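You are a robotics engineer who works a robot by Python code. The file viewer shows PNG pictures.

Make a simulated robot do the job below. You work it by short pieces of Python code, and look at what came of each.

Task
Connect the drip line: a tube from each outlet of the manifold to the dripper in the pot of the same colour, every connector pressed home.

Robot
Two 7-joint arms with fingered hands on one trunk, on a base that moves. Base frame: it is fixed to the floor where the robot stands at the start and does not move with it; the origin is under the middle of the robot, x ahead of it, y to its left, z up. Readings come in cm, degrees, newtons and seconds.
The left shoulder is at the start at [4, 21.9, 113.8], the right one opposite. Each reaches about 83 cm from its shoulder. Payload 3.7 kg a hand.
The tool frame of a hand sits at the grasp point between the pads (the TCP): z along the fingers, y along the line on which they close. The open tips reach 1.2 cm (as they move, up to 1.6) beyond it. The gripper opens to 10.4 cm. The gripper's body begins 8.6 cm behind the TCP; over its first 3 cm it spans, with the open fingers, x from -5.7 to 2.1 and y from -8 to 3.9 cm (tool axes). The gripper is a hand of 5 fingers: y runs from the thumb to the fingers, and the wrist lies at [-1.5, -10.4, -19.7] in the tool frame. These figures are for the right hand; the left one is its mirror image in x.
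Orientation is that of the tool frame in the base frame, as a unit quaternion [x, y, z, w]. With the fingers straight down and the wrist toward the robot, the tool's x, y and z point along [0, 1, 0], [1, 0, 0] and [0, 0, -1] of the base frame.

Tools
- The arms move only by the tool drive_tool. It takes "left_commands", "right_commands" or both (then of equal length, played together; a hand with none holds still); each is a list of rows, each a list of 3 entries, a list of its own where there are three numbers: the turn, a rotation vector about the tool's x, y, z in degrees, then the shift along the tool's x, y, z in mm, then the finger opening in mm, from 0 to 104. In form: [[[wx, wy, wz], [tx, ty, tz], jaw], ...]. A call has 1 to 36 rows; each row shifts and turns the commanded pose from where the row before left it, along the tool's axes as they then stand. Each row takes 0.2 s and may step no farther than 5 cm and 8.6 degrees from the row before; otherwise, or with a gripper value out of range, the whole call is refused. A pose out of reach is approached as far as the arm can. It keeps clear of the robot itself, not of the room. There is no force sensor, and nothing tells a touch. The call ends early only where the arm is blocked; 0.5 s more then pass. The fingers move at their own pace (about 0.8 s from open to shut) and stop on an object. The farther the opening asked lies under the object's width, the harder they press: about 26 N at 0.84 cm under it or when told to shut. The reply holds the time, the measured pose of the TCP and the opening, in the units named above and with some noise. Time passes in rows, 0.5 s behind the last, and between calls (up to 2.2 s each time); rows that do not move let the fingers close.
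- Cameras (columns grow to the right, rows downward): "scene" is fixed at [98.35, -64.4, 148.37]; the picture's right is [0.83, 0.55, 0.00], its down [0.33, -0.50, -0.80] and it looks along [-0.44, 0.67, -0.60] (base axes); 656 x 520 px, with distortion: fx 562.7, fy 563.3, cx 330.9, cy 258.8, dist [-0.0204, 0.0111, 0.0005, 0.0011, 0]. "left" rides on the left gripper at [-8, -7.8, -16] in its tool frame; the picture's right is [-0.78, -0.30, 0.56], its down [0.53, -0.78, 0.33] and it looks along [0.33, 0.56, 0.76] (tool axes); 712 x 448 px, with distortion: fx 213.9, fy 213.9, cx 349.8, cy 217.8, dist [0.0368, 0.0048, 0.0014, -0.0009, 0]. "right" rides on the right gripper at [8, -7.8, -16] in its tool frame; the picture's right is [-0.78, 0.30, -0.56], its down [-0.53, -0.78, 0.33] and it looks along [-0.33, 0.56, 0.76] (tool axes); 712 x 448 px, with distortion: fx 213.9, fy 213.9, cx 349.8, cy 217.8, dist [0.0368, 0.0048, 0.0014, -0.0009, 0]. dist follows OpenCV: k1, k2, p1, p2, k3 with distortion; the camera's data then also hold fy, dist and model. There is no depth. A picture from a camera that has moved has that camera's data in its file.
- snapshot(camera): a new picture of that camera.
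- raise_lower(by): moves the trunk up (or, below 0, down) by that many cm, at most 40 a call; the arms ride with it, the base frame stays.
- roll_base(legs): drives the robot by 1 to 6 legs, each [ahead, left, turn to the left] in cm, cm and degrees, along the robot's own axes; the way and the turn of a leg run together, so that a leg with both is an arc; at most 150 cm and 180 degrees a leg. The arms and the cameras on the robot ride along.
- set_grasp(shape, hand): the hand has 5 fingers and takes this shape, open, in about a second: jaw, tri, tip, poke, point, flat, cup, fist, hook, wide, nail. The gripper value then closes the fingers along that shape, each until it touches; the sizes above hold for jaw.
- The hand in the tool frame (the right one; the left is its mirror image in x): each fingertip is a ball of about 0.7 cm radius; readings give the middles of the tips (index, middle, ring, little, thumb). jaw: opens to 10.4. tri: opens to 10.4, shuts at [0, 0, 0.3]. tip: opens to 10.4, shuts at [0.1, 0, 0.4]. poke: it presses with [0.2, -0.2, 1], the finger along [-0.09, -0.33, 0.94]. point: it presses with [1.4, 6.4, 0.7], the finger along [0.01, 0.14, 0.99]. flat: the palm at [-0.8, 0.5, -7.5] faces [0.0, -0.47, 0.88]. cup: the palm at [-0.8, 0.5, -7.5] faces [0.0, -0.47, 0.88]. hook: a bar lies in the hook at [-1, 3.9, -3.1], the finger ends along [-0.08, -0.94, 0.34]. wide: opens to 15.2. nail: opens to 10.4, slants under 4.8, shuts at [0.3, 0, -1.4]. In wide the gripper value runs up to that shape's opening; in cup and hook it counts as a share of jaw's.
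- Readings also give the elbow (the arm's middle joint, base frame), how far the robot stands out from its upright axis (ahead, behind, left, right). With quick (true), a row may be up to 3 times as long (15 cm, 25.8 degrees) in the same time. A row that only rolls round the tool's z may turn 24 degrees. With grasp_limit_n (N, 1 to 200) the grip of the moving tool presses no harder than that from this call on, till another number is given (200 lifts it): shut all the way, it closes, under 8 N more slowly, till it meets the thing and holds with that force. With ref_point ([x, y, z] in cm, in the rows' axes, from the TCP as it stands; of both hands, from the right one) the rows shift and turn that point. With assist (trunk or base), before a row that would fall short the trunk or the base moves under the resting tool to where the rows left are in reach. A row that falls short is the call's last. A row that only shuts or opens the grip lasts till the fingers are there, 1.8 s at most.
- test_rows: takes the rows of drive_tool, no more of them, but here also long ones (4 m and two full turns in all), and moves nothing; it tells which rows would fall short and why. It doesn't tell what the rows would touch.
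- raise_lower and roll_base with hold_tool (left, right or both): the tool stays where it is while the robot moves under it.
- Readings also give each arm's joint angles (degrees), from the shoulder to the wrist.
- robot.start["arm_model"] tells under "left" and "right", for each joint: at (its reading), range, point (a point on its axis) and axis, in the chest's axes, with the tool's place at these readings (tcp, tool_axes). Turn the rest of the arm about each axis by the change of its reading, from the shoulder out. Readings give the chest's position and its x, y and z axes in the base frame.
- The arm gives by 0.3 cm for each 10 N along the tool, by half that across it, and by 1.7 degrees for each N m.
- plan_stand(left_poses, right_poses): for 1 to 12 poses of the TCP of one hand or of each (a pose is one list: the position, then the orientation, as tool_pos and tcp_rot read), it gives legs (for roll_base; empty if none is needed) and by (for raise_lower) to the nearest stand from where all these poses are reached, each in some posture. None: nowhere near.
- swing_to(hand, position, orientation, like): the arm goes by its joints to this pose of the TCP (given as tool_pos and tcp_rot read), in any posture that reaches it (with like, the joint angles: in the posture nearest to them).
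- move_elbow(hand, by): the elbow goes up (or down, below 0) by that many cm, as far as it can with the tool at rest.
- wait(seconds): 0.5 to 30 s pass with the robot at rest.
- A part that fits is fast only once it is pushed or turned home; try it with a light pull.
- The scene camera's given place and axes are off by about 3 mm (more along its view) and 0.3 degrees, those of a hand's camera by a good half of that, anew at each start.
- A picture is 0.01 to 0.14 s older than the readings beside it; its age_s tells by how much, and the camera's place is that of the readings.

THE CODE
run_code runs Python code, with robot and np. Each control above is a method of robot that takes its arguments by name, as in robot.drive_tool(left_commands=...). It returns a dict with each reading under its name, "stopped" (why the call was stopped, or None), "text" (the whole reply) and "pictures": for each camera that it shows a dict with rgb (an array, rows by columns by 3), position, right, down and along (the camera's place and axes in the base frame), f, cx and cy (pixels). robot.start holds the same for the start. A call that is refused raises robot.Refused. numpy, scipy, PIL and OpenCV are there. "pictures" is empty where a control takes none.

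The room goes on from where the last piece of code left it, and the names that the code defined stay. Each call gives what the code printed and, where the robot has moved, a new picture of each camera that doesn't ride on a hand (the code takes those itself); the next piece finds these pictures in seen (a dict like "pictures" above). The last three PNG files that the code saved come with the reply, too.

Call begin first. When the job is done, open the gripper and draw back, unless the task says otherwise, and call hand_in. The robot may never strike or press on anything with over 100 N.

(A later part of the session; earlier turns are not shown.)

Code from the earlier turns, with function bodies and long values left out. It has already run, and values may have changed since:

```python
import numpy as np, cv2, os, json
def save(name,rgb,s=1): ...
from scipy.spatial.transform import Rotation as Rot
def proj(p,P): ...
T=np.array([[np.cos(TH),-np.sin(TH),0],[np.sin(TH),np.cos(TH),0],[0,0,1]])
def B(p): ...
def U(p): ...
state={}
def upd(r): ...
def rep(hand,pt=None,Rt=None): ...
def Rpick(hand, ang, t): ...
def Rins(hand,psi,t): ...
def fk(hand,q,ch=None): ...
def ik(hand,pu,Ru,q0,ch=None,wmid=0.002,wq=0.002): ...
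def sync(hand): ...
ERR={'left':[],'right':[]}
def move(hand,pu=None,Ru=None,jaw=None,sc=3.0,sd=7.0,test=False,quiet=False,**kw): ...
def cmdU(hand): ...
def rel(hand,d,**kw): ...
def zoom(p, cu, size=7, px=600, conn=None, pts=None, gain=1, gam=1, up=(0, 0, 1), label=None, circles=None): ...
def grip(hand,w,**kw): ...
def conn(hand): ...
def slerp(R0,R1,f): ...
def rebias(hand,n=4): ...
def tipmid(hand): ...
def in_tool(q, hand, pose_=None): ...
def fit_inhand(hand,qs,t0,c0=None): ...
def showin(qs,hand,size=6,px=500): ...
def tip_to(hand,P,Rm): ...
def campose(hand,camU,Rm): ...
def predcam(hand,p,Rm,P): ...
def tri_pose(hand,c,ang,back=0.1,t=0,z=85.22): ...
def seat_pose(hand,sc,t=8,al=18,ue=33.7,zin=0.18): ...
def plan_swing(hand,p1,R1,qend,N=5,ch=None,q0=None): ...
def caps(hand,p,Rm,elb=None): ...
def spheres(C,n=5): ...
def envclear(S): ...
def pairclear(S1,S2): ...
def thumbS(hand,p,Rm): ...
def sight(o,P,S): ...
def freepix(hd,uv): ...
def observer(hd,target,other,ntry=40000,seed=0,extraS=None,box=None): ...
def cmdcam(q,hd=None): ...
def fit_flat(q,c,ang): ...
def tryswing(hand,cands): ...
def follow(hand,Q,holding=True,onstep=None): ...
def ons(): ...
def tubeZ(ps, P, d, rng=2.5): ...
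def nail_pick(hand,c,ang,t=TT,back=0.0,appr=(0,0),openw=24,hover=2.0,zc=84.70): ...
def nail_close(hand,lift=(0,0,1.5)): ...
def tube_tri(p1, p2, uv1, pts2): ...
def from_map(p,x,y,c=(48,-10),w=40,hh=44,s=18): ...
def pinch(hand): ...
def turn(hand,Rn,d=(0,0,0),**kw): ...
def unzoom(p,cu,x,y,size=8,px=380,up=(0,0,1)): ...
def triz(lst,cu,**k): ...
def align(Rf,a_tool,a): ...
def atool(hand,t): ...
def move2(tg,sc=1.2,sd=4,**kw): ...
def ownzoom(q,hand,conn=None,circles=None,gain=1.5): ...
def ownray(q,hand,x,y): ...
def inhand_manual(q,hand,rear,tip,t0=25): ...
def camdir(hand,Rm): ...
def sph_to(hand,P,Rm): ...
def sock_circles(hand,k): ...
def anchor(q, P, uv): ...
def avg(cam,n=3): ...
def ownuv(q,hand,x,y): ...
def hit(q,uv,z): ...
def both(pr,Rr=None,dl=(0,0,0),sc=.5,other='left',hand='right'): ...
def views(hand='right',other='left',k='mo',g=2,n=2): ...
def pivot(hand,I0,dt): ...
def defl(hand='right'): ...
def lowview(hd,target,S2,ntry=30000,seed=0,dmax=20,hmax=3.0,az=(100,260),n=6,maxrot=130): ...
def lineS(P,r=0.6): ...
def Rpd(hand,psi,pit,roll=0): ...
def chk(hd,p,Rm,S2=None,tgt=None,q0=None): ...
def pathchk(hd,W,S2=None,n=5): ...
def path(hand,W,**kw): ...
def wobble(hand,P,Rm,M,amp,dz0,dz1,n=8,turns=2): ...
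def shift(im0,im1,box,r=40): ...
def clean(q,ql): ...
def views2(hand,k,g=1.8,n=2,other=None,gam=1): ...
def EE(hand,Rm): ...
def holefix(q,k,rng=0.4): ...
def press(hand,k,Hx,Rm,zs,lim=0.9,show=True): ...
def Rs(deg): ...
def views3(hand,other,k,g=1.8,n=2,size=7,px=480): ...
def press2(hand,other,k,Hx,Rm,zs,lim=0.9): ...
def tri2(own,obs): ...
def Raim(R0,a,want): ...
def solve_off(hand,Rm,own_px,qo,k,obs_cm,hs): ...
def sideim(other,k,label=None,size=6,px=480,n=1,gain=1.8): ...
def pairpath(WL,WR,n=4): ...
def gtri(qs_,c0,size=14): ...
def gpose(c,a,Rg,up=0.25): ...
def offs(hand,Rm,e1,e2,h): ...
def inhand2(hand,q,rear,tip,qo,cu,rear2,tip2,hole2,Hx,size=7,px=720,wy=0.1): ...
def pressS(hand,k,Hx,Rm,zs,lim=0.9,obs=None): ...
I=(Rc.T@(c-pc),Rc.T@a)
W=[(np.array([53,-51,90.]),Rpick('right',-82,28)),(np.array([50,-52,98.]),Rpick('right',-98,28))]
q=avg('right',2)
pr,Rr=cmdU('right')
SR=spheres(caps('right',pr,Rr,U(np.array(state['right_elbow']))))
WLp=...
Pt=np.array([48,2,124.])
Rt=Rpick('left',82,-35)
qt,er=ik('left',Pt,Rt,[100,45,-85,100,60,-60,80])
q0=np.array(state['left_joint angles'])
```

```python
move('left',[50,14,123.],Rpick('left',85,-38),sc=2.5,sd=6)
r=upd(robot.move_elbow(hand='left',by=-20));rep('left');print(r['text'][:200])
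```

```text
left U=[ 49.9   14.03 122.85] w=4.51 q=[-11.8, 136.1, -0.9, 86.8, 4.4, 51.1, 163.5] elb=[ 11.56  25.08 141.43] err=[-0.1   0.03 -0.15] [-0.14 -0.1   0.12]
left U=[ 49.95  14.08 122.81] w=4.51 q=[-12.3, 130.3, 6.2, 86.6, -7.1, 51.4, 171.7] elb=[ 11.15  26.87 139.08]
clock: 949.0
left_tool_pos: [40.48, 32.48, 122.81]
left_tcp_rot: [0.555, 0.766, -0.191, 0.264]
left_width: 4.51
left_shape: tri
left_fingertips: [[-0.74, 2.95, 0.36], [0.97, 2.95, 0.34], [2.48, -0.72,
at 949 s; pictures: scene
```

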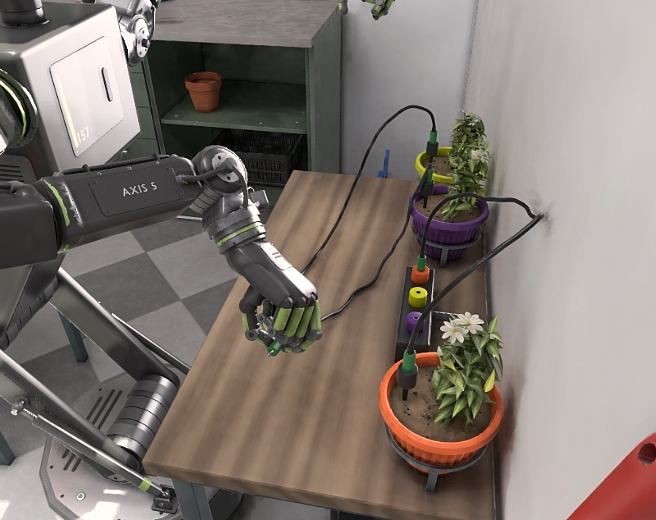

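```python
Pt=np.array([48,8,124.]);Rt=Rpick('left',85,-38)
qt,er=ik('left',Pt,Rt,[100,45,-85,100,60,-60,80]);print(np.round(qt),er)
try:
    r=upd(robot.swing_to(hand='left',position=B(Pt).tolist(),orientation=Rot.from_matrix(T@Rt).as_quat().tolist(),like=[float(x) for x in qt]))
    sync('left');ERR['left']=[];rep('left')
except robot.Refused as e: print('refused',e)
print(state['right_width'])
```

```text
[ 99.  70. -64.  97. 110. -74.  40.] 0.0016342074653802458
left U=[ 47.98   8.17 123.91] w=4.51 q=[85.9, 69.9, -49.4, 99.4, 106.4, -76.2, 41.0] elb=[ 17.17  32.71 121.21]
0.7
at 953 s; pictures: scene
```

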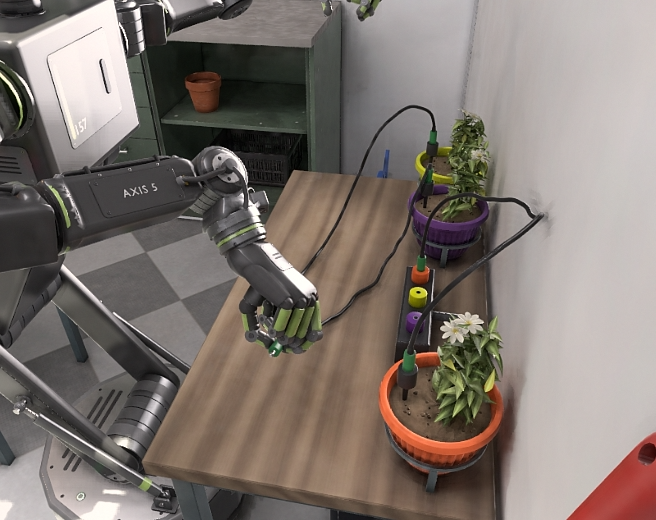

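```python
W=[(np.array([51,-10,117.]),Rpick('left',78,-35)),(np.array([52,-24,102.]),Rpick('left',75,-35))]
pathchk('left',W,SR)
for p,Rm in W: move('left',p,Rm,sc=2.5,sd=6)
ql=avg('left',2);qr=avg('right',2);qs=avg('scene',2)
save('a.png',ql['rgb'],2);save('b.png',qs['rgb'],2);save('c.png',ownzoom(qr,'right',conn=I))
```

```text
[ 51. -10. 117.] q [ 88.  49. -65. 106.  88. -64.  57.] er 0.00 env 11.9 pair 23.4
[ 52. -24. 102.] q [ 72.  29. -73. 101.  61. -54.  68.] er 0.00 env 11.1 pair 10.1
9 every row is in reach
left U=[ 51.05 -10.22 116.96] w=4.51 q=[82.5, 47.6, -59.0, 106.9, 85.1, -67.2, 57.7] elb=[ 27.56  25.44 119.48] err=[ 0.05 -0.22 -0.04] [ 0.31 -0.34 -0.13]
left U=[ 51.9  -23.94 101.96] w=4.51 q=[70.6, 28.5, -70.8, 101.5, 60.5, -55.5, 67.9] elb=[ 32.42  16.6  112.  ] err=[-0.1   0.06 -0.04] [ 0.36  0.25 -0.12]
at 958 s; pictures: scene, a.png, b.png, c.png
```

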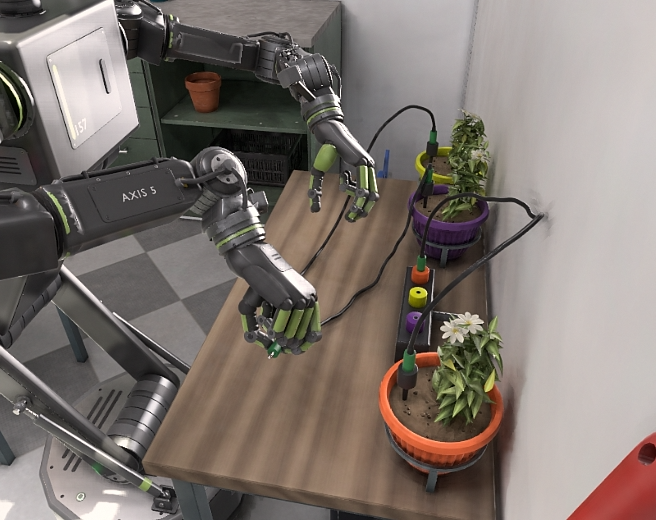

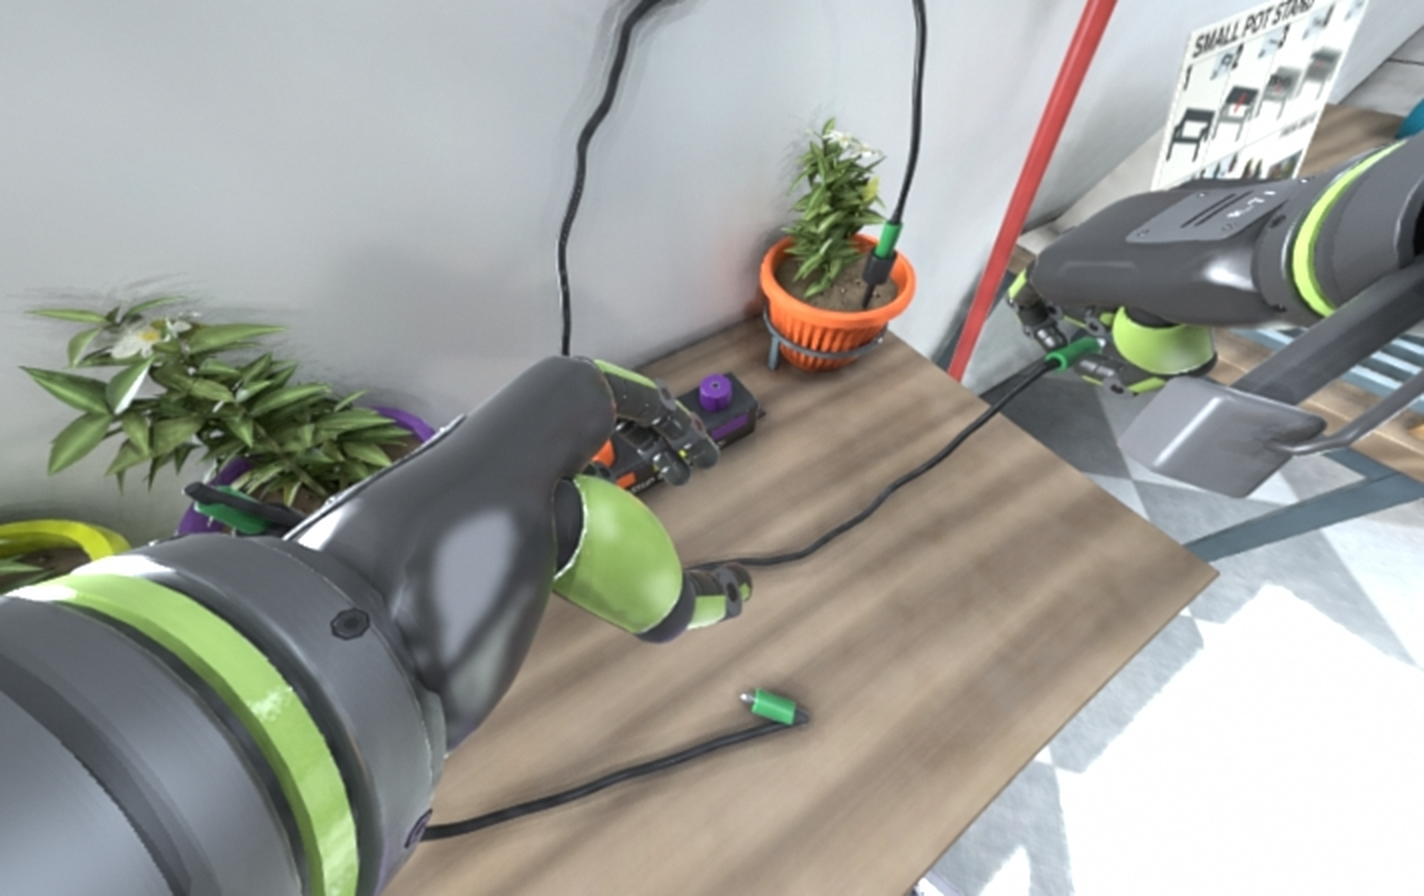

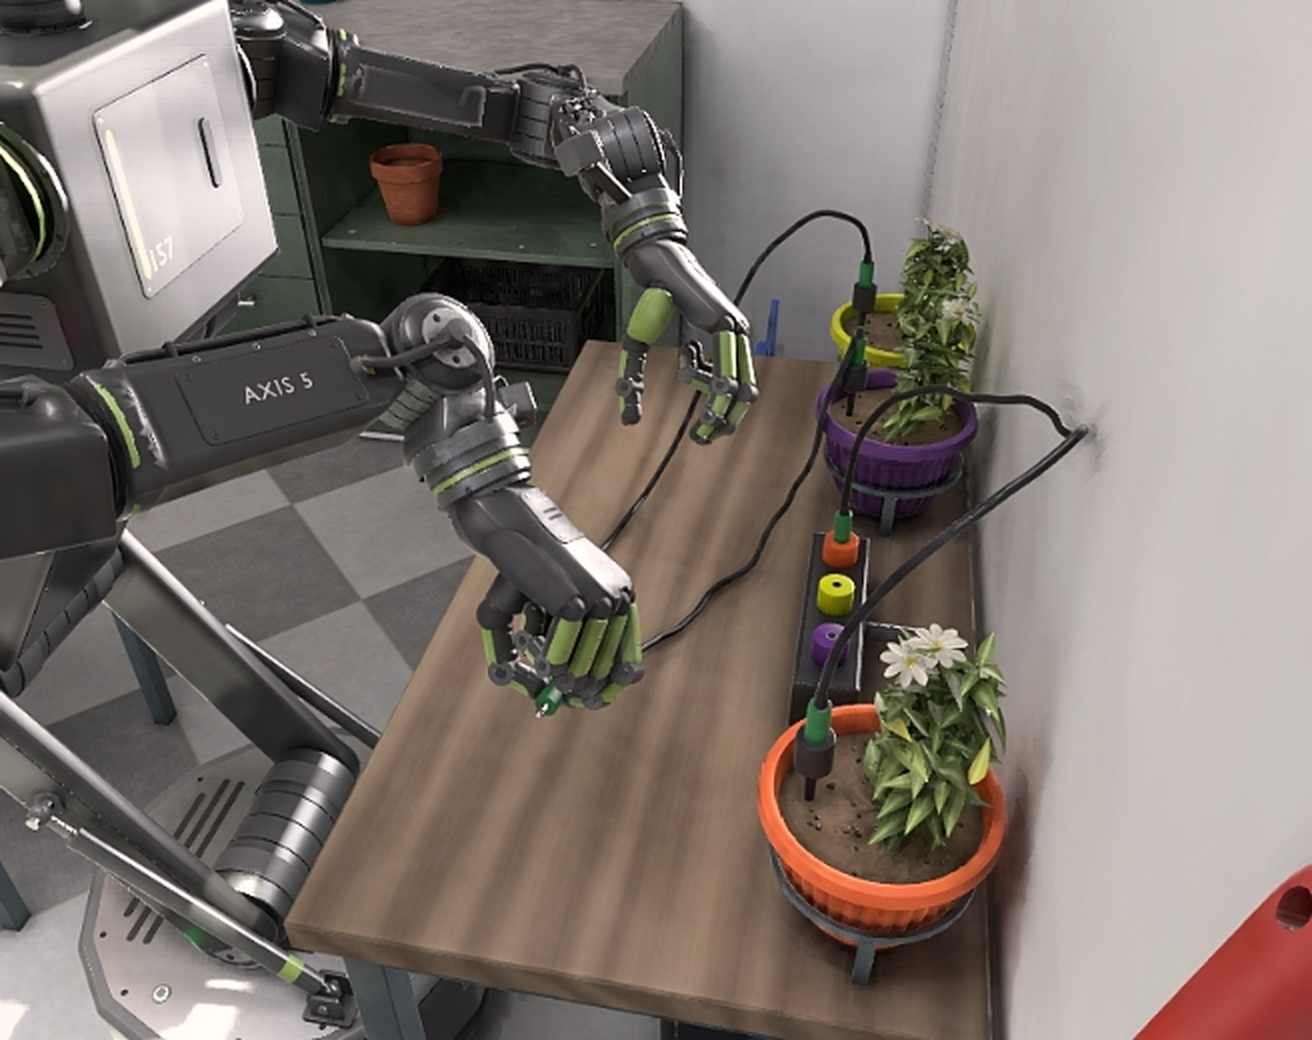

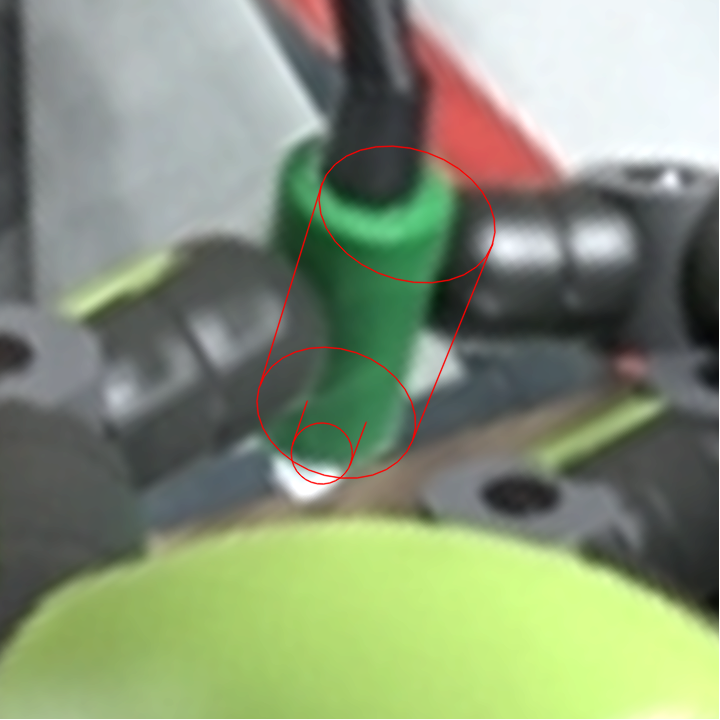

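```python
PL=np.array([(950,447),(900,482),(868,512),(835,535),(800,555),(752,562)])/2-0.25
PS=np.array([(620,660),(645,648),(670,633),(692,620),(712,595),(735,578),(752,565),(765,535),(785,505),(805,470),(820,425),(830,395)])/2-0.25
cw,aw=conn('right');pts=[cw];L=0
for uv in PL:
    X,e=tube_tri(ql,qs,uv,PS);L+=np.linalg.norm(X-pts[-1]);pts.append(X);print(X,e,'L %.1f'%L)
```

```text
[ 51.16 -43.2   94.22] 0.98 L 9.5
[ 51.02 -40.29  91.44] 0.43 L 13.6
[ 50.69 -37.95  89.18] 0.21 L 16.8
[ 50.77 -35.55  87.21] 0.01 L 19.9
[ 51.32 -32.8   85.48] 0.01 L 23.2
[ 53.11 -29.42  84.55] 0.02 L 27.2
at 958 s; pictures: none, as the robot has not moved
```

```python
ql1=ql
rel('left',[-8,0,-2],sc=2)
ql2=avg('left',2)
save('a.png',ql2['rgb'],2)
```

```text
left U=[ 43.98 -24.07  99.89] w=4.51 q=[65.3, 32.3, -71.4, 118.9, 49.4, -61.0, 81.2] elb=[ 30.59  18.37 109.07] err=[-0.02 -0.07 -0.11] [ 0.44  0.17 -0.02]
at 960 s; pictures: scene, a.png
```

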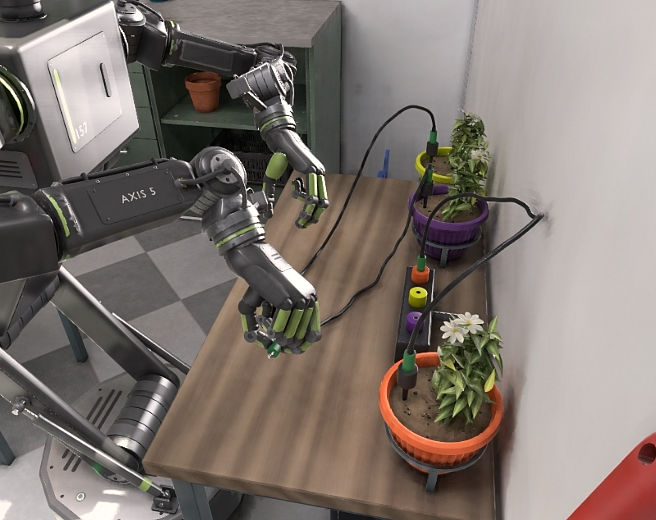

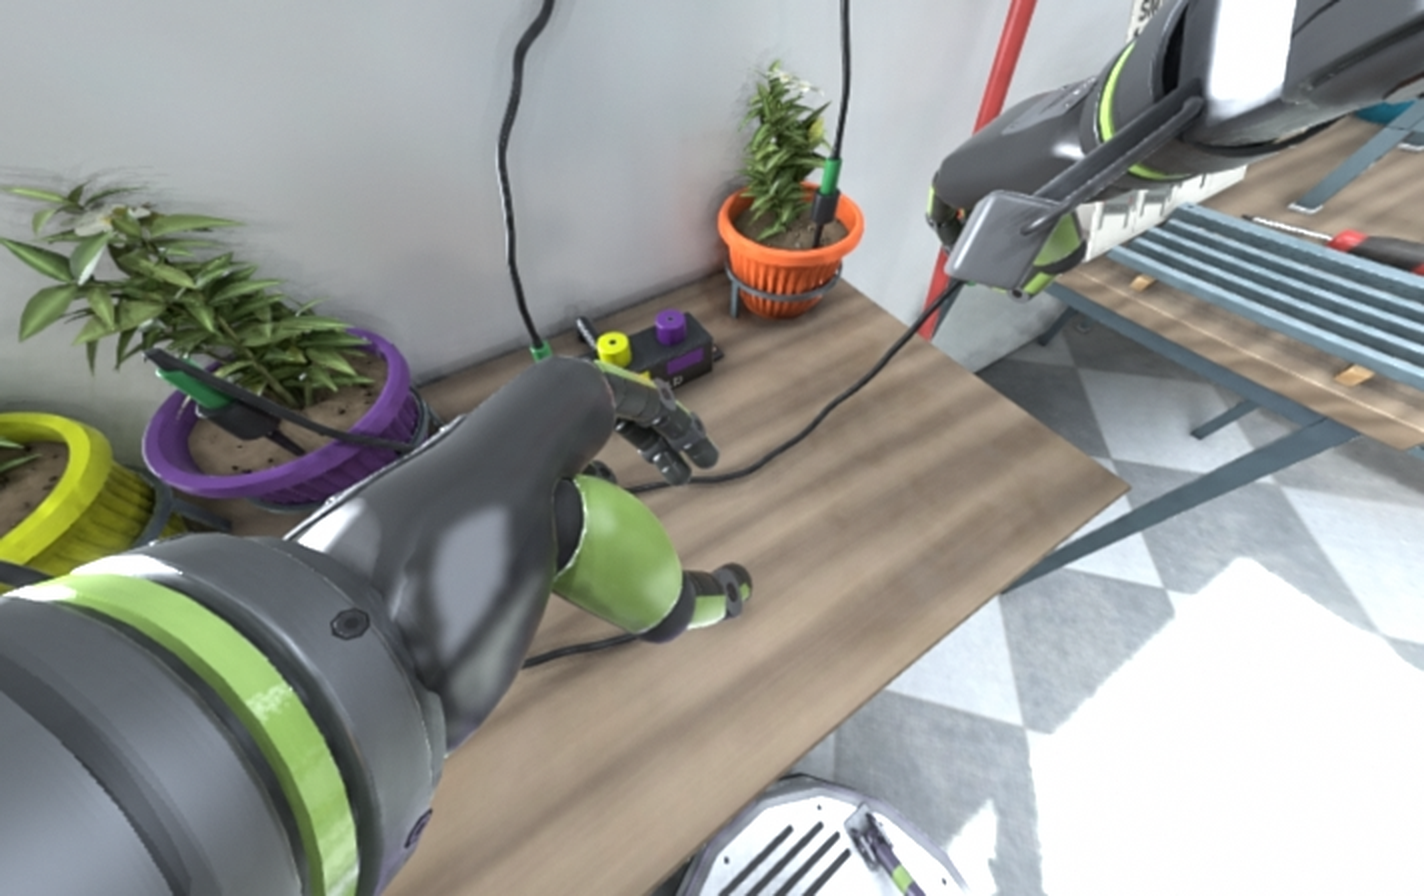

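```python
PL2=np.array([(950,290),(925,318),(895,345),(862,382),(832,405),(805,435),(778,450),(750,470),(720,479),(680,481),(635,491)])/2-0.25
for nm,(qa,PA,qb,PB) in {'LL':(ql1,PL,ql2,PL2),'LS':(ql2,PL2[2:],qs,PS)}.items():
    pts=[cw];L=0;print(nm)
    for uv in PA:
        X,e=tube_tri(qa,qb,uv,PB);L+=np.linalg.norm(X-pts[-1]);pts.append(X);print(X,e,'L %.1f'%L)
```

```text
LL
[ 50.46 -44.68  92.92] 0.02 L 9.1
[ 51.02 -41.94  89.33] 0.01 L 13.7
[ 50.86 -39.21  87.09] 0.04 L 17.2
[ 50.85 -35.73  86.81] 0.0 L 20.7
[ 51.37 -32.96  85.12] 0.01 L 24.0
[ 53.24 -29.54  84.06] 0.01 L 28.0
LS
[ 51.22 -44.53  95.13] 1.25 L 8.0
[ 50.82 -42.    92.72] 1.05 L 11.5
[ 50.77 -39.95  90.89] 0.61 L 14.2
[ 50.42 -37.62  88.68] 0.41 L 17.4
[ 50.68 -35.68  87.24] 0.0 L 19.9
[ 51.07 -33.2   85.6 ] 0.01 L 22.9
[ 52.13 -30.81  84.67] 0.0 L 25.7
[ 54.04 -27.84  84.23] 0.03 L 29.2
[ 55.51 -24.04  83.87] 0.02 L 33.3
at 960 s; pictures: none, as the robot has not moved
```

```python
pl,Rl=cmdU('left');SL=spheres(caps('left',pl,Rl,U(np.array(state['left_elbow']))))
W=[(np.array([50,-57.5,108.]),Rpick('right',-100,40))]
pathchk('right',W,SL)
for p,Rm in W: move('right',p,Rm,sc=0.8,sd=2)
move('left',[46,-29,104],Rpick('left',75,-42),sc=2)
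ql2=avg('left',2);qs=avg('scene',2);qr=avg('right',2)
save('a.png',ql2['rgb'],2);save('b.png',qs['rgb'],2);save('c.png',ownzoom(qr,'right',conn=I))
```

```text
[ 50.  -57.5 108. ] q [ 107.   59. -104.  114.   48. -100.   47.] er 0.00 env 10.0 pair 9.6
3 every row is in reach
right U=[ 49.79 -57.54 108.1 ] w=0.71 q=[108.2, 59.4, -101.6, 114.1, 48.8, -101.5, 44.9] elb=[ 22.46 -66.79 124.01] err=[-0.21 -0.04  0.1 ] [ 0.29  0.12 -0.11]
left U=[ 46.07 -29.1  104.02] w=4.51 q=[68.8, 24.3, -67.2, 111.3, 54.4, -60.1, 82.0] elb=[ 32.78  14.55 108.83] err=[ 0.07 -0.1   0.02] [ 0.29 -0.06 -0.2 ]
at 965 s; pictures: scene, a.png, b.png, c.png
```

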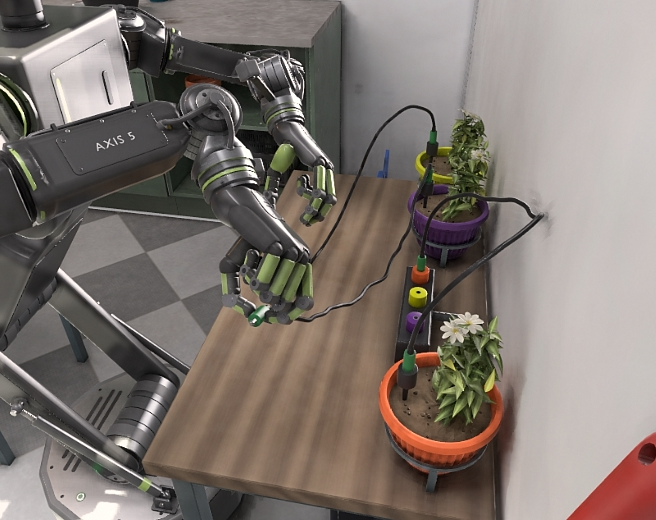

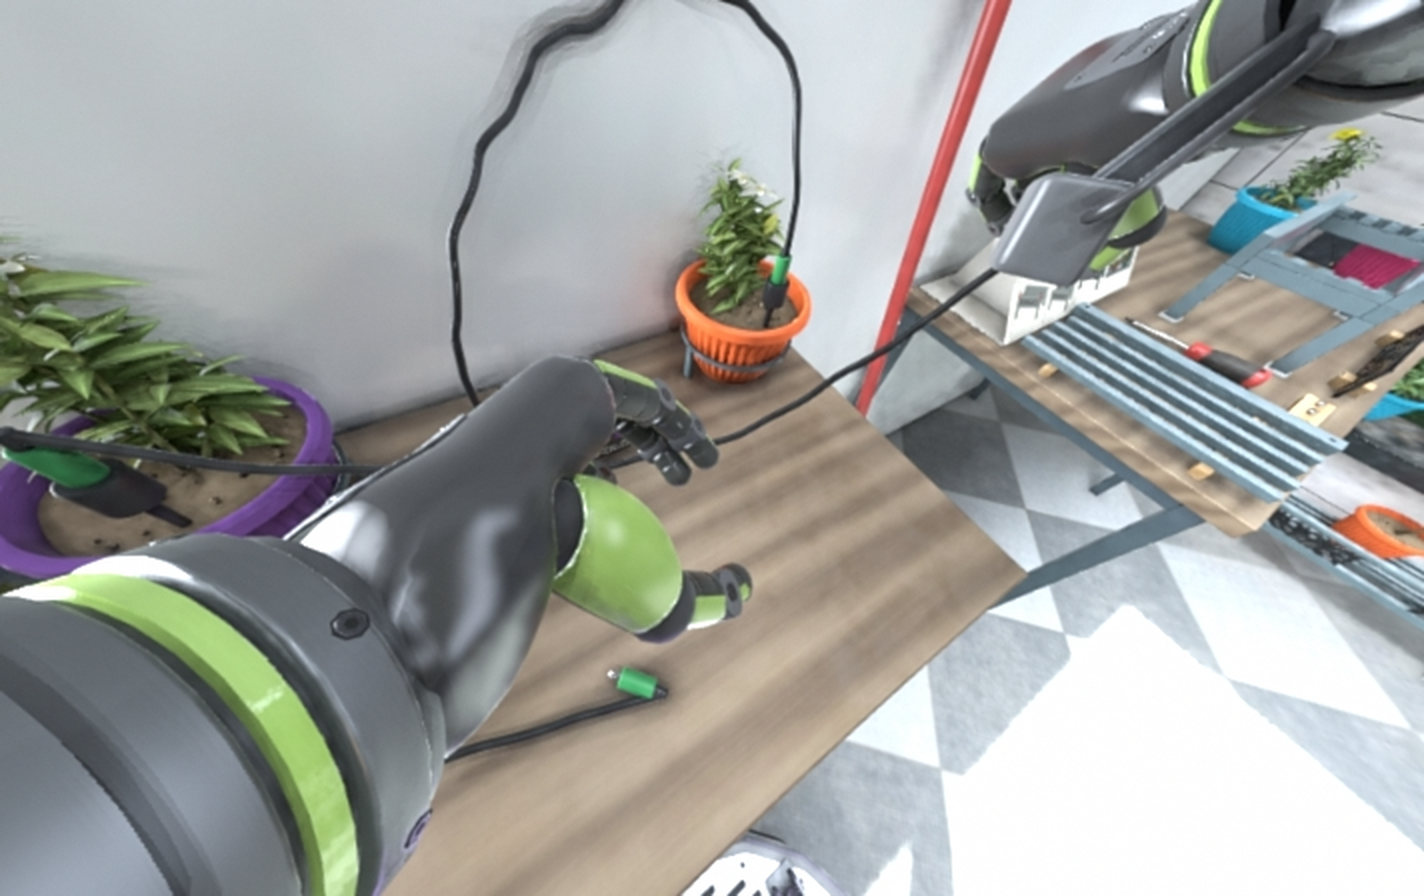

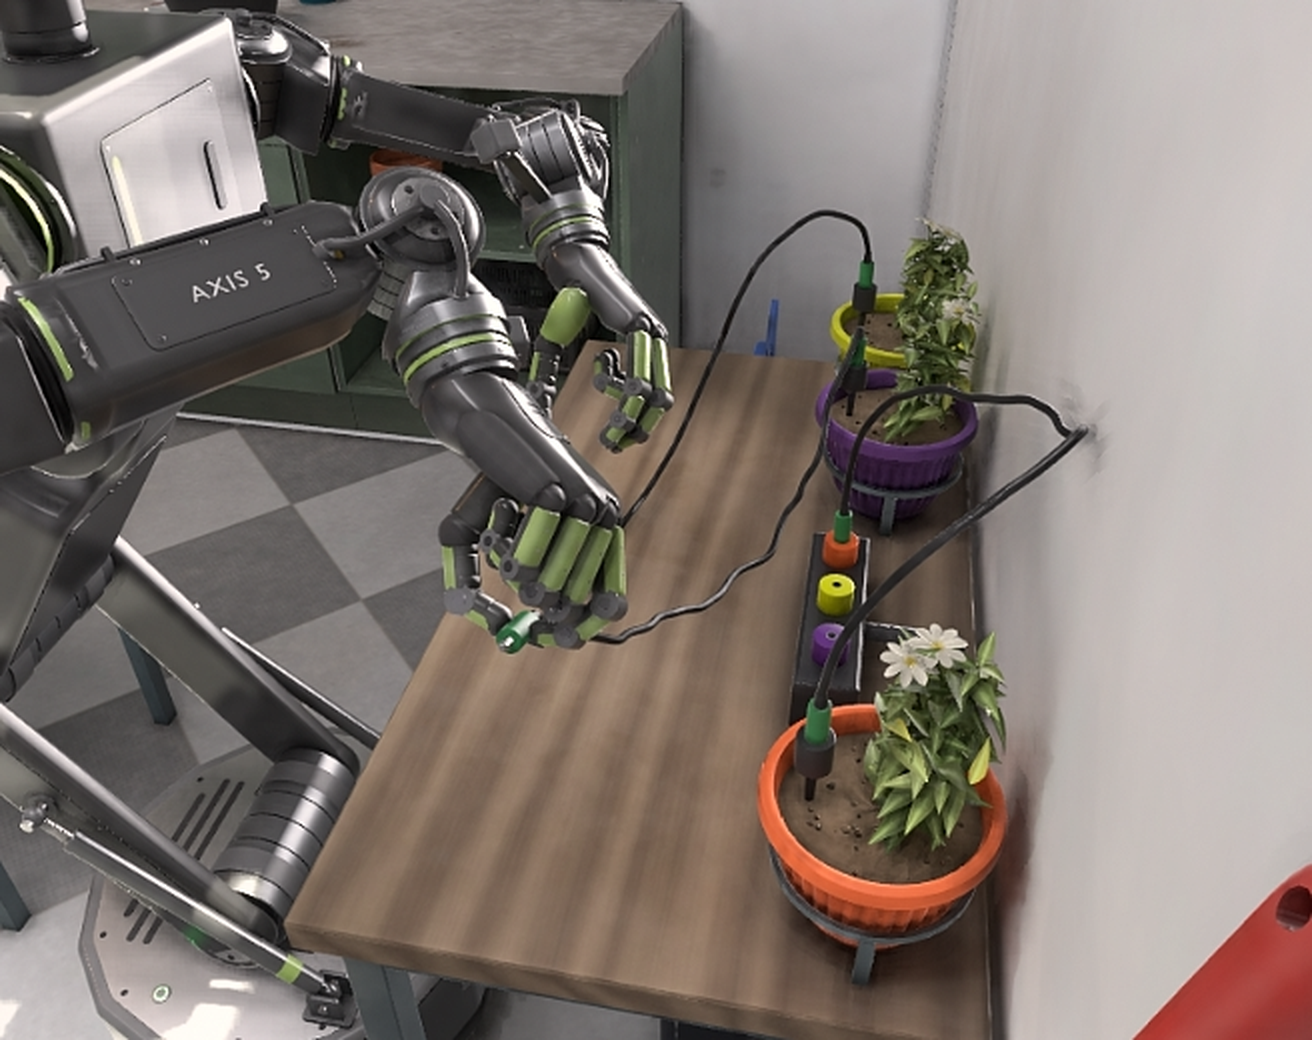

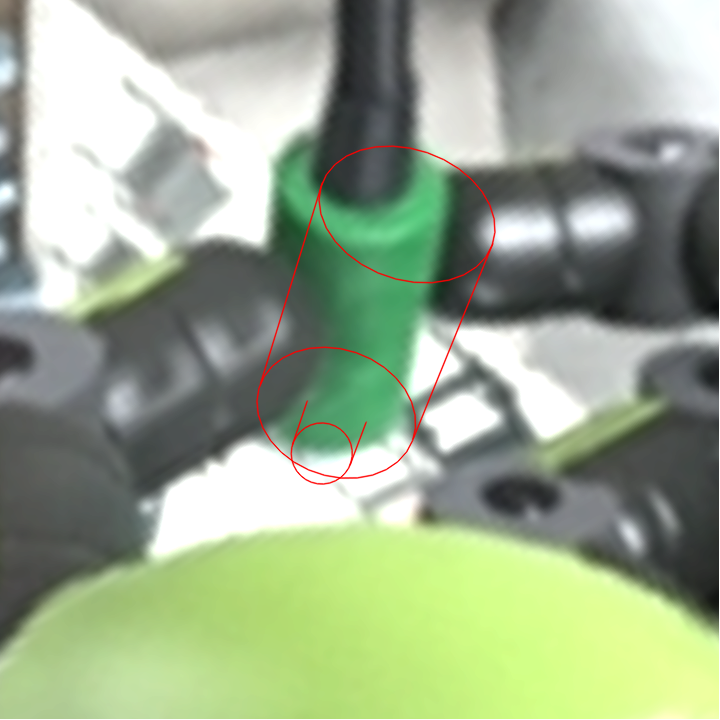

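```python
PL2=np.array([(960,295),(920,324),(890,346),(860,364),(832,379),(805,400),(778,413),(748,430),(718,442)])/2-0.25
PS=np.array([(595,638),(620,640),(640,631),(662,616),(685,609),(705,605),(722,592),(735,573),(755,564),(770,555),(778,525),(795,500),(810,470)])/2-0.25
cw,aw=conn('right');pts=[cw];L=0
for uv in PL2:
    X,e=tube_tri(ql2,qs,uv,PS);L+=np.linalg.norm(X-pts[-1]);pts.append(X);print(X,e,'L %.1f'%L)
im=qr['rgb'].copy();im=cv2.resize(im,None,fx=2,fy=2,interpolation=cv2.INTER_CUBIC)
for X in pts:
    u,v=proj(qr,B(X));cv2.circle(im,(int(u*2+.5),int(v*2+.5)),4,(255,0,0),1)
save('a.png',im)
```

```text
[ 52.13 -53.15 105.33] 1.02 L 5.4
[ 52.   -50.95 103.37] 0.56 L 8.3
[ 51.89 -49.18 101.82] 0.2 L 10.7
[ 52.22 -47.48 100.31] 0.01 L 13.0
[ 52.85 -45.88  98.85] 0.0 L 15.2
[ 52.96 -43.82  97.33] 0.01 L 17.8
[ 53.49 -41.84  96.25] 0.01 L 20.1
[ 53.9  -39.46  94.99] 0.0 L 22.9
[ 54.63 -37.24  93.87] 0.01 L 25.4
at 965 s; pictures: a.png
```

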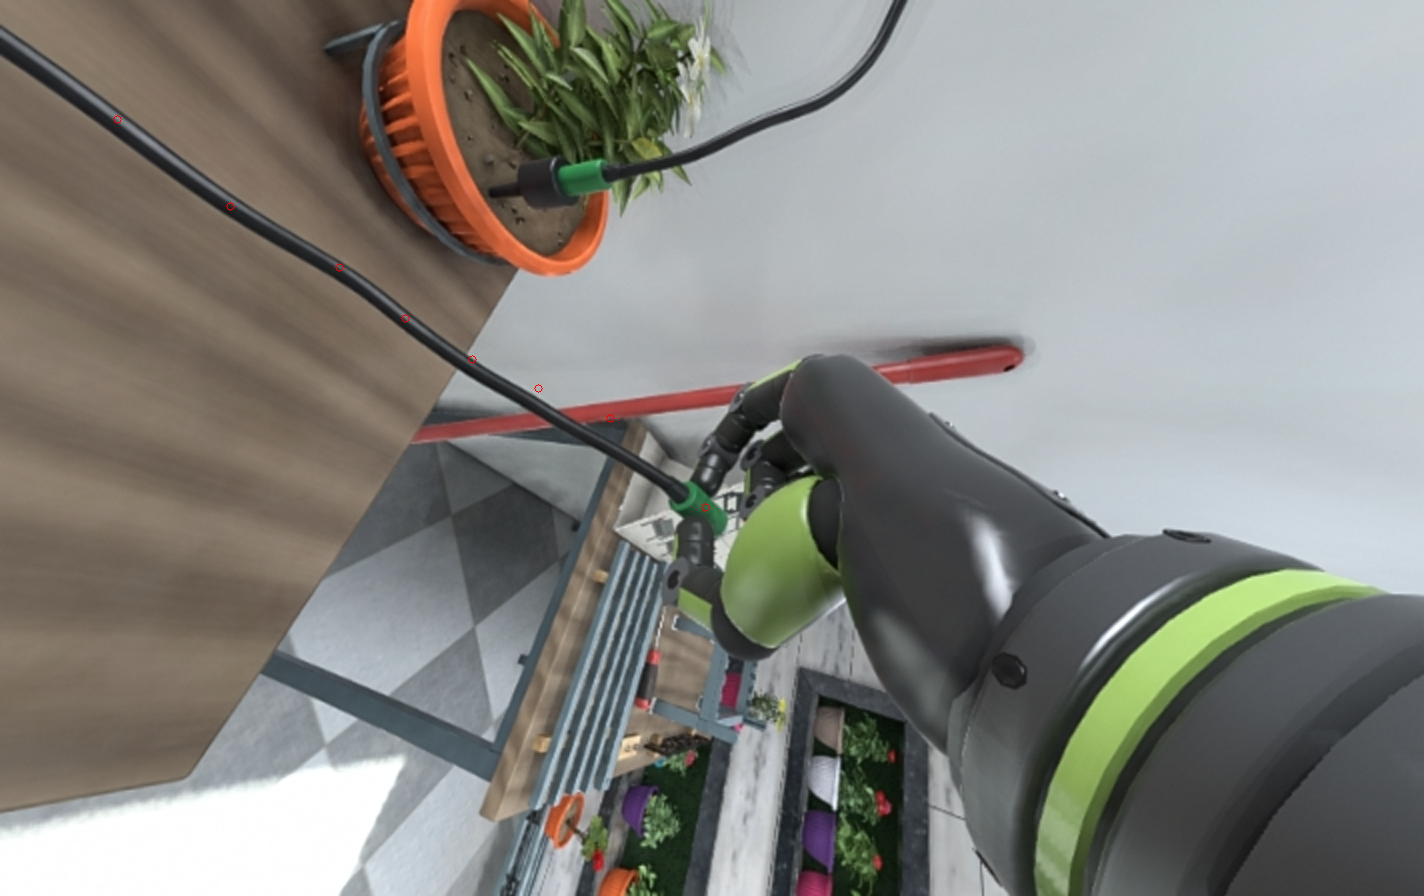

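```python
Pp=np.array([54.55,-37.5,94.0]);Rp=Rpick('left',75,-42)
pp=Pp-Rp@np.array([0,-0.1,0.25])
pr,Rr=cmdU('right');SR=spheres(caps('right',pr,Rr,U(np.array(state['right_elbow']))))
W=[(pp-Rp[:,2]*6,Rp),(pp,Rp)]
pathchk('left',W,SR)
move('left',*W[0],sc=1.5,jaw=40);rebias('left',3)
move('left',*W[1],sc=1.0)
ql=avg('left',2);qs=avg('scene',2);qr=avg('right',2)
p,Rm=cmdU('left');tips=[p+Rm@np.array(state['left_fingertips'][i]) for i in (0,1,4)]
d=np.array([0.24,0.86,-0.45])
Z=tubeZ([ql,qs],Pp,d,1.5);print(Z,Rm.T@(Z-p))
save('b.png',np.hstack([zoom(x,Pp,size=10,px=480,gain=1.4,pts=tips,circles=[(Pp,d/np.linalg.norm(d),0.3)]) for x in (ql,qs)]))
```

```text
[ 55.73 -33.49  98.64] q [ 69.  12. -71.  81.  60. -47.  65.] er 0.00 env 6.7 pair 8.2
[ 54.69 -37.36  94.19] q [ 65.   7. -75.  76.  54. -42.  68.] er 0.00 env 4.5 pair 4.9
5 every row is in reach
left U=[ 55.64 -33.68  98.54] w=4.06 q=[68.2, 12.0, -70.2, 81.6, 59.3, -47.7, 64.7] elb=[ 34.44   7.94 107.91] err=[-0.09 -0.19 -0.1 ] [ 0.36  0.05 -0.33]
left U=[ 54.68 -37.42  94.29] w=4.06 q=[64.7, 6.5, -73.3, 77.0, 52.6, -43.4, 68.4] elb=[ 33.71   4.99 105.92] err=[-0.01 -0.05  0.1 ] [0.06 0.04 0.06]
[ 54.6  -37.62  93.8 ] [ 0.06 -0.03  0.47]
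at 970 s; pictures: scene, b.png
```

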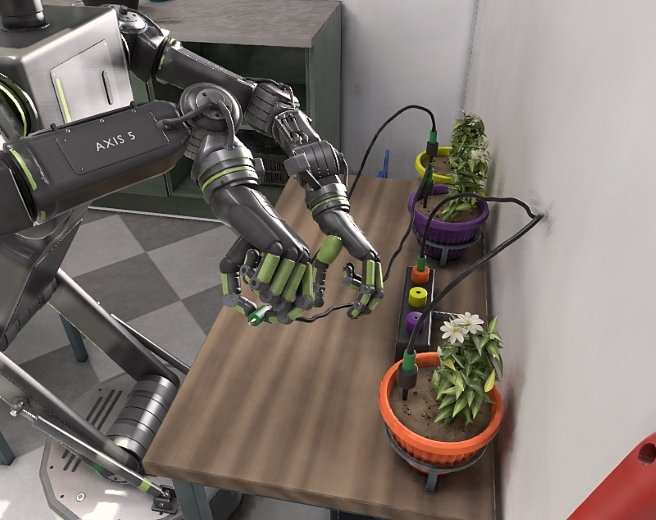

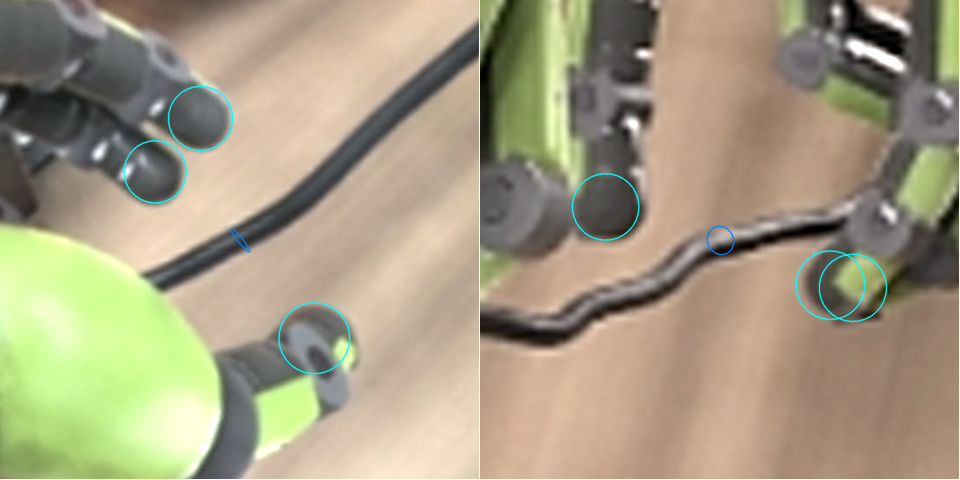

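```python
p,Rm=cmdU('left');move('left',p+Rm[:,2]*0.15,Rm,sc=.3,quiet=True)
grip('left',0,grasp_limit_n=12);upd(robot.wait(seconds=0.7))
ql=avg('left',2);qs=avg('scene',2);qr=avg('right',2)
print(state['left_width'],state['left_fingertips'],state['right_width'])
save('b.png',np.hstack([zoom(x,Pp,size=10,px=480,gain=1.4) for x in (ql,qs)]+[cv2.resize(ownzoom(qr,'right',conn=I),(480,480))]))
```

```text
left w 0.0 [[-0.98, 0.47, 0.47], [0.85, 0.35, 0.59], [-0.06, -1.35, 0.52]]
0.0 [[-0.91, 0.26, 0.44], [0.79, 0.34, 0.5], [2.49, -0.69, -6.17], [3.65, -0.79, -6.75], [-0.06, -1.35, 0.52]] 0.67
at 973 s; pictures: scene, b.png
```

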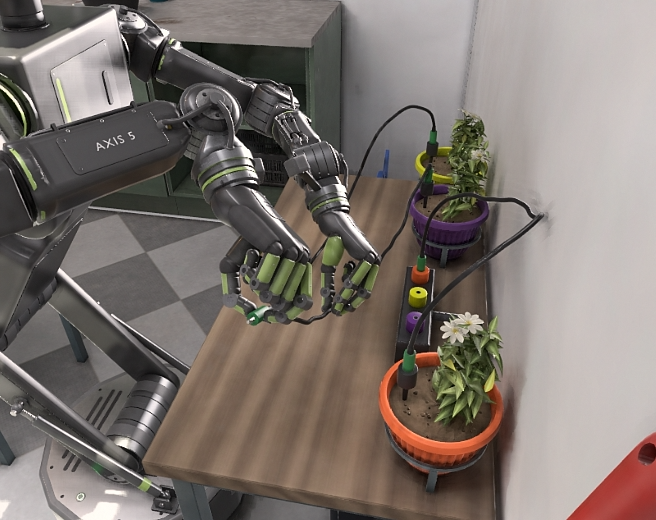

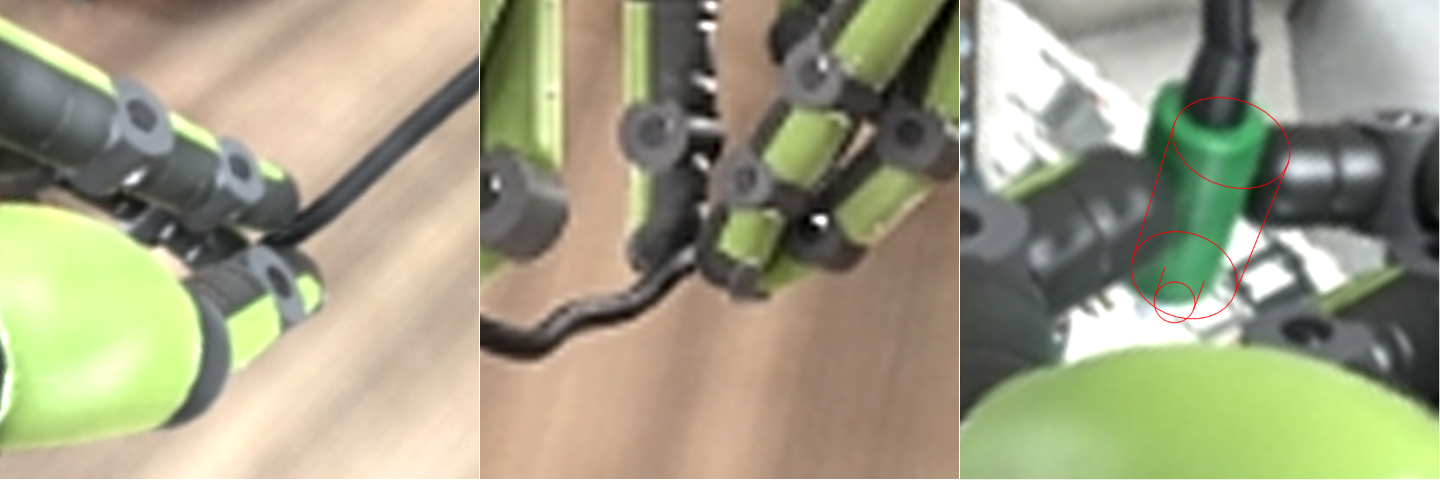

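```python
WL=[(np.array([54.5,-34,103.]),Rpick('left',78,-36)),(np.array([54,-31,113.]),Rpick('left',82,-28))]
WR=[(np.array([50.5,-57.5,107.]),Rpick('right',-99,25)),(np.array([51,-54,105.]),Rpick('right',-98,2))]
pairpath(WL,WR)
```

```text
pair 5.1 [ 77.  11. -73.  86.  56. -56.  75.] [105.  66. -95. 112.  55. -91.  45.] er 0.00 0.00 dist 24.2
pair 8.6 [ 96.  12. -77.  87.  68. -68.  79.] [ 94.  72. -83. 112.  66. -76.  49.] er 0.00 0.00 dist 24.5
5 every row is in reach
5 every row is in reach
at 973 s; pictures: scene
```

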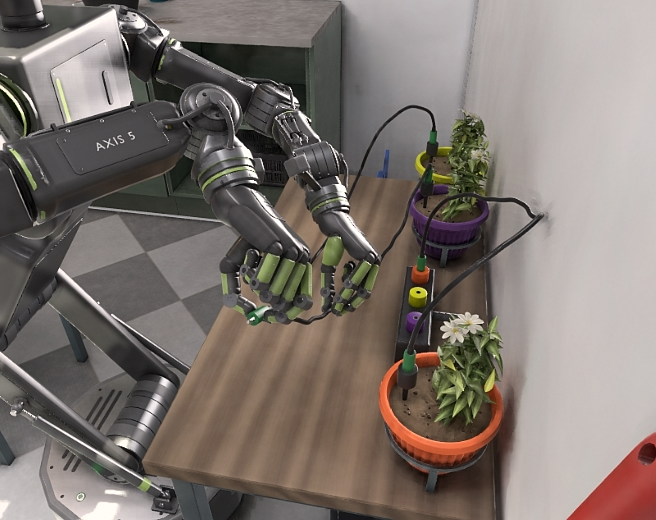

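```python
WR=[(np.array([50.5,-56.7,106.5]),Rpick('right',-99,25)),(np.array([51,-52,103.]),Rpick('right',-98,0))]
for (pl,Rl),(pr,Rr) in zip(WL,WR):
    move2({'left':(pl,Rl),'right':(pr,Rr)},sc=1.0,sd=3)
print(state['right_width'])
grip('right',40)
upd(robot.wait(seconds=1.0))
rel('right',[-2,-7,3],sc=2)
upd(robot.wait(seconds=1.5))
ql=avg('left',1);qr=avg('right',1)
save('a.png',np.vstack([ql['rgb'],qr['rgb']]),1.5)
```

```text
left U=[ 54.43 -34.05 103.14] w=0.0 q=[74.6, 10.4, -70.4, 86.6, 54.7, -58.7, 74.3] elb=[ 35.67   7.21 111.14] err=[-0.07 -0.05  0.14] [-0.09  0.29  0.01]
right U=[ 50.33 -56.64 106.49] w=0.67 q=[105.7, 65.1, -96.7, 113.4, 55.5, -91.1, 47.3] elb=[ 20.32 -68.61 122.94] err=[-0.17  0.06 -0.01] [ 0.16  0.   -0.28]
left U=[ 53.95 -30.89 112.82] w=0.0 q=[87.3, 9.9, -66.0, 88.0, 60.4, -75.8, 75.7] elb=[ 36.67   6.79 118.06] err=[-0.05  0.11 -0.18] [ 0.02 -0.04 -0.01]
right U=[ 50.86 -52.19 103.16] w=0.67 q=[98.2, 72.0, -91.8, 113.7, 65.3, -71.2, 54.7] elb=[ 17.12 -70.41 120.75] err=[-0.14 -0.19  0.16] [ 0.51  0.03 -0.46]
0.67
right w 4.08 [[0.08, 2.77, -1.34], [-0.8, -0.41, -4.7], [0.19, -2.78, -1.51]]
right U=[ 48.69 -58.99 106.03] w=4.08 q=[100.3, 81.3, -87.9, 111.0, 72.5, -71.8, 40.9] elb=[ 12.33 -71.73 120.23] err=[-0.31  0.01  0.03] [ 0.51  0.03 -0.46]
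at 983 s; pictures: scene, a.png
```

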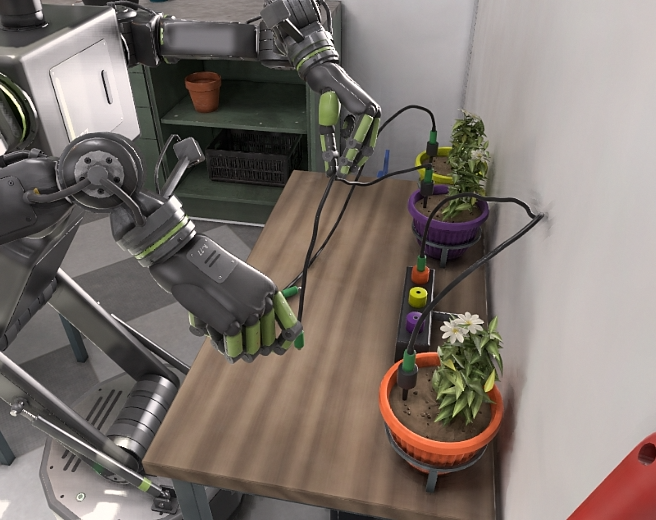

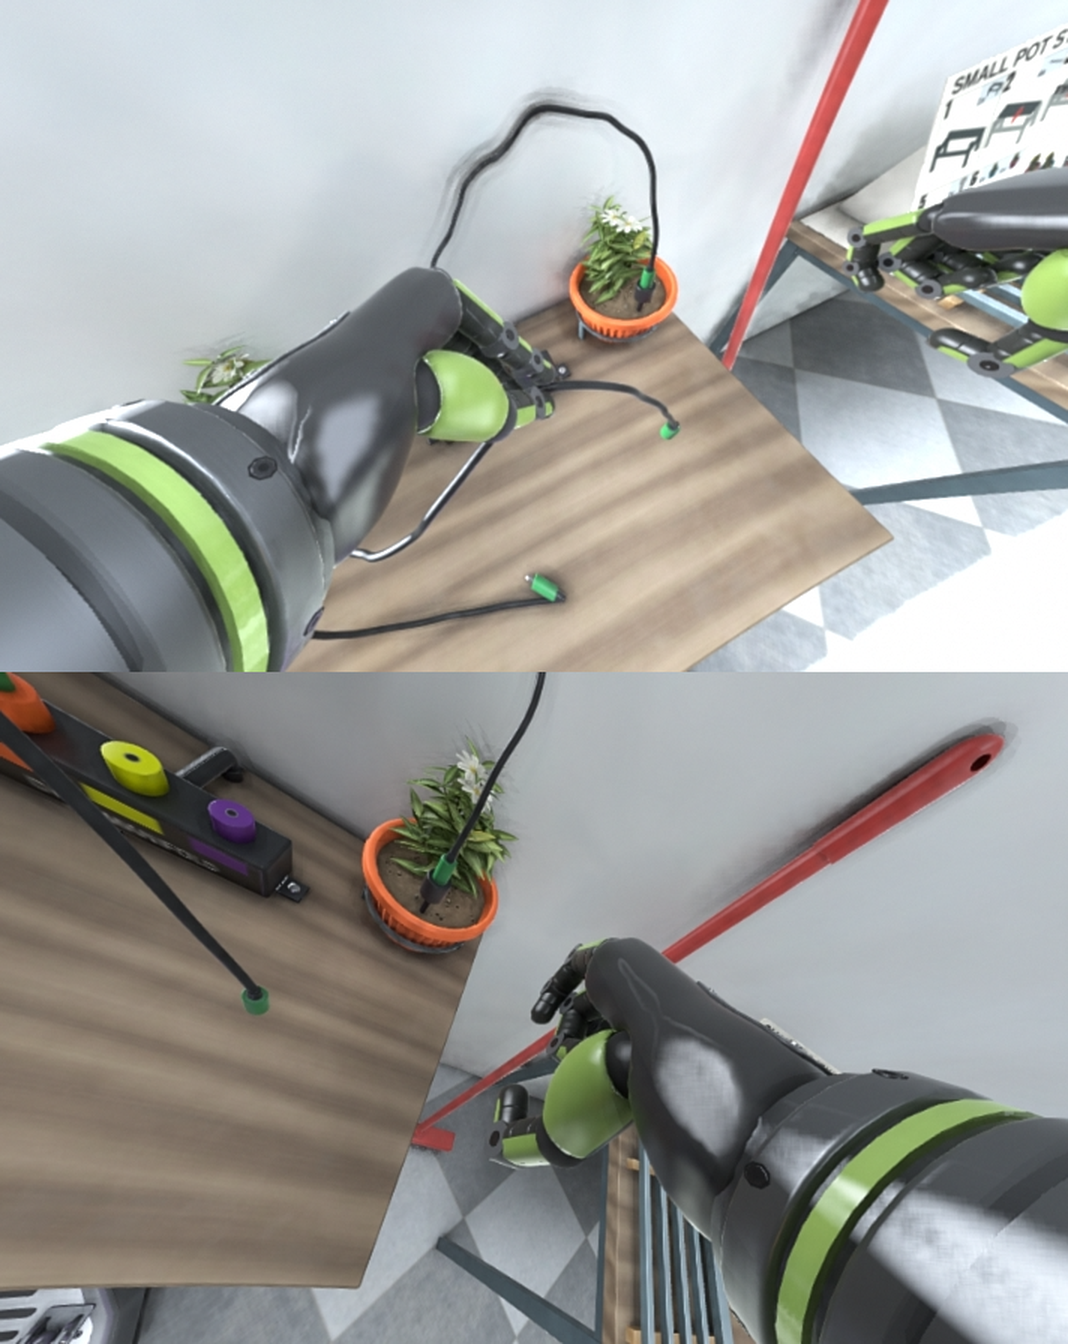

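```python
WL=[(np.array([54,-25,117.5]),Rpick('left',108,-16))]
pr,Rr=cmdU('right');SR=spheres(caps('right',pr,Rr,U(np.array(state['right_elbow']))))
pathchk('left',WL,SR)
move('left',*WL[0],sc=0.8,sd=2.5)
pl,Rl=cmdU('left');SL=spheres(caps('left',pl,Rl,U(np.array(state['left_elbow']))))
WR=[(np.array([50,-54,102.]),slerp(Rr,Rins('right',25,26),0.5)),(np.array([49,-44,98.]),Rins('right',25,26))]
pathchk('right',WR,SL)
```

```text
[ 54.  -25.  117.5] q [116.   9. -92.  86.  77. -84. 101.] er 0.00 env 17.0 pair 17.5
4 every row is in reach
left U=[ 53.86 -25.   117.49] w=0.0 q=[101.1, 7.1, -71.2, 86.0, 60.4, -99.7, 95.0] elb=[ 36.15   5.09 125.42] err=[-0.14 -0.   -0.01] [0.11 0.18 0.2 ]
[ 50. -54. 102.] q [ 68.  88. -73. 126.  41. -52. 102.] er 0.00 env 12.5 pair 18.8
[ 49. -44.  98.] q [  2.  42. -21. 137. -15. -75. 130.] er 0.00 env 9.2 pair 19.9
10 every row is in reach
at 987 s; pictures: scene
```

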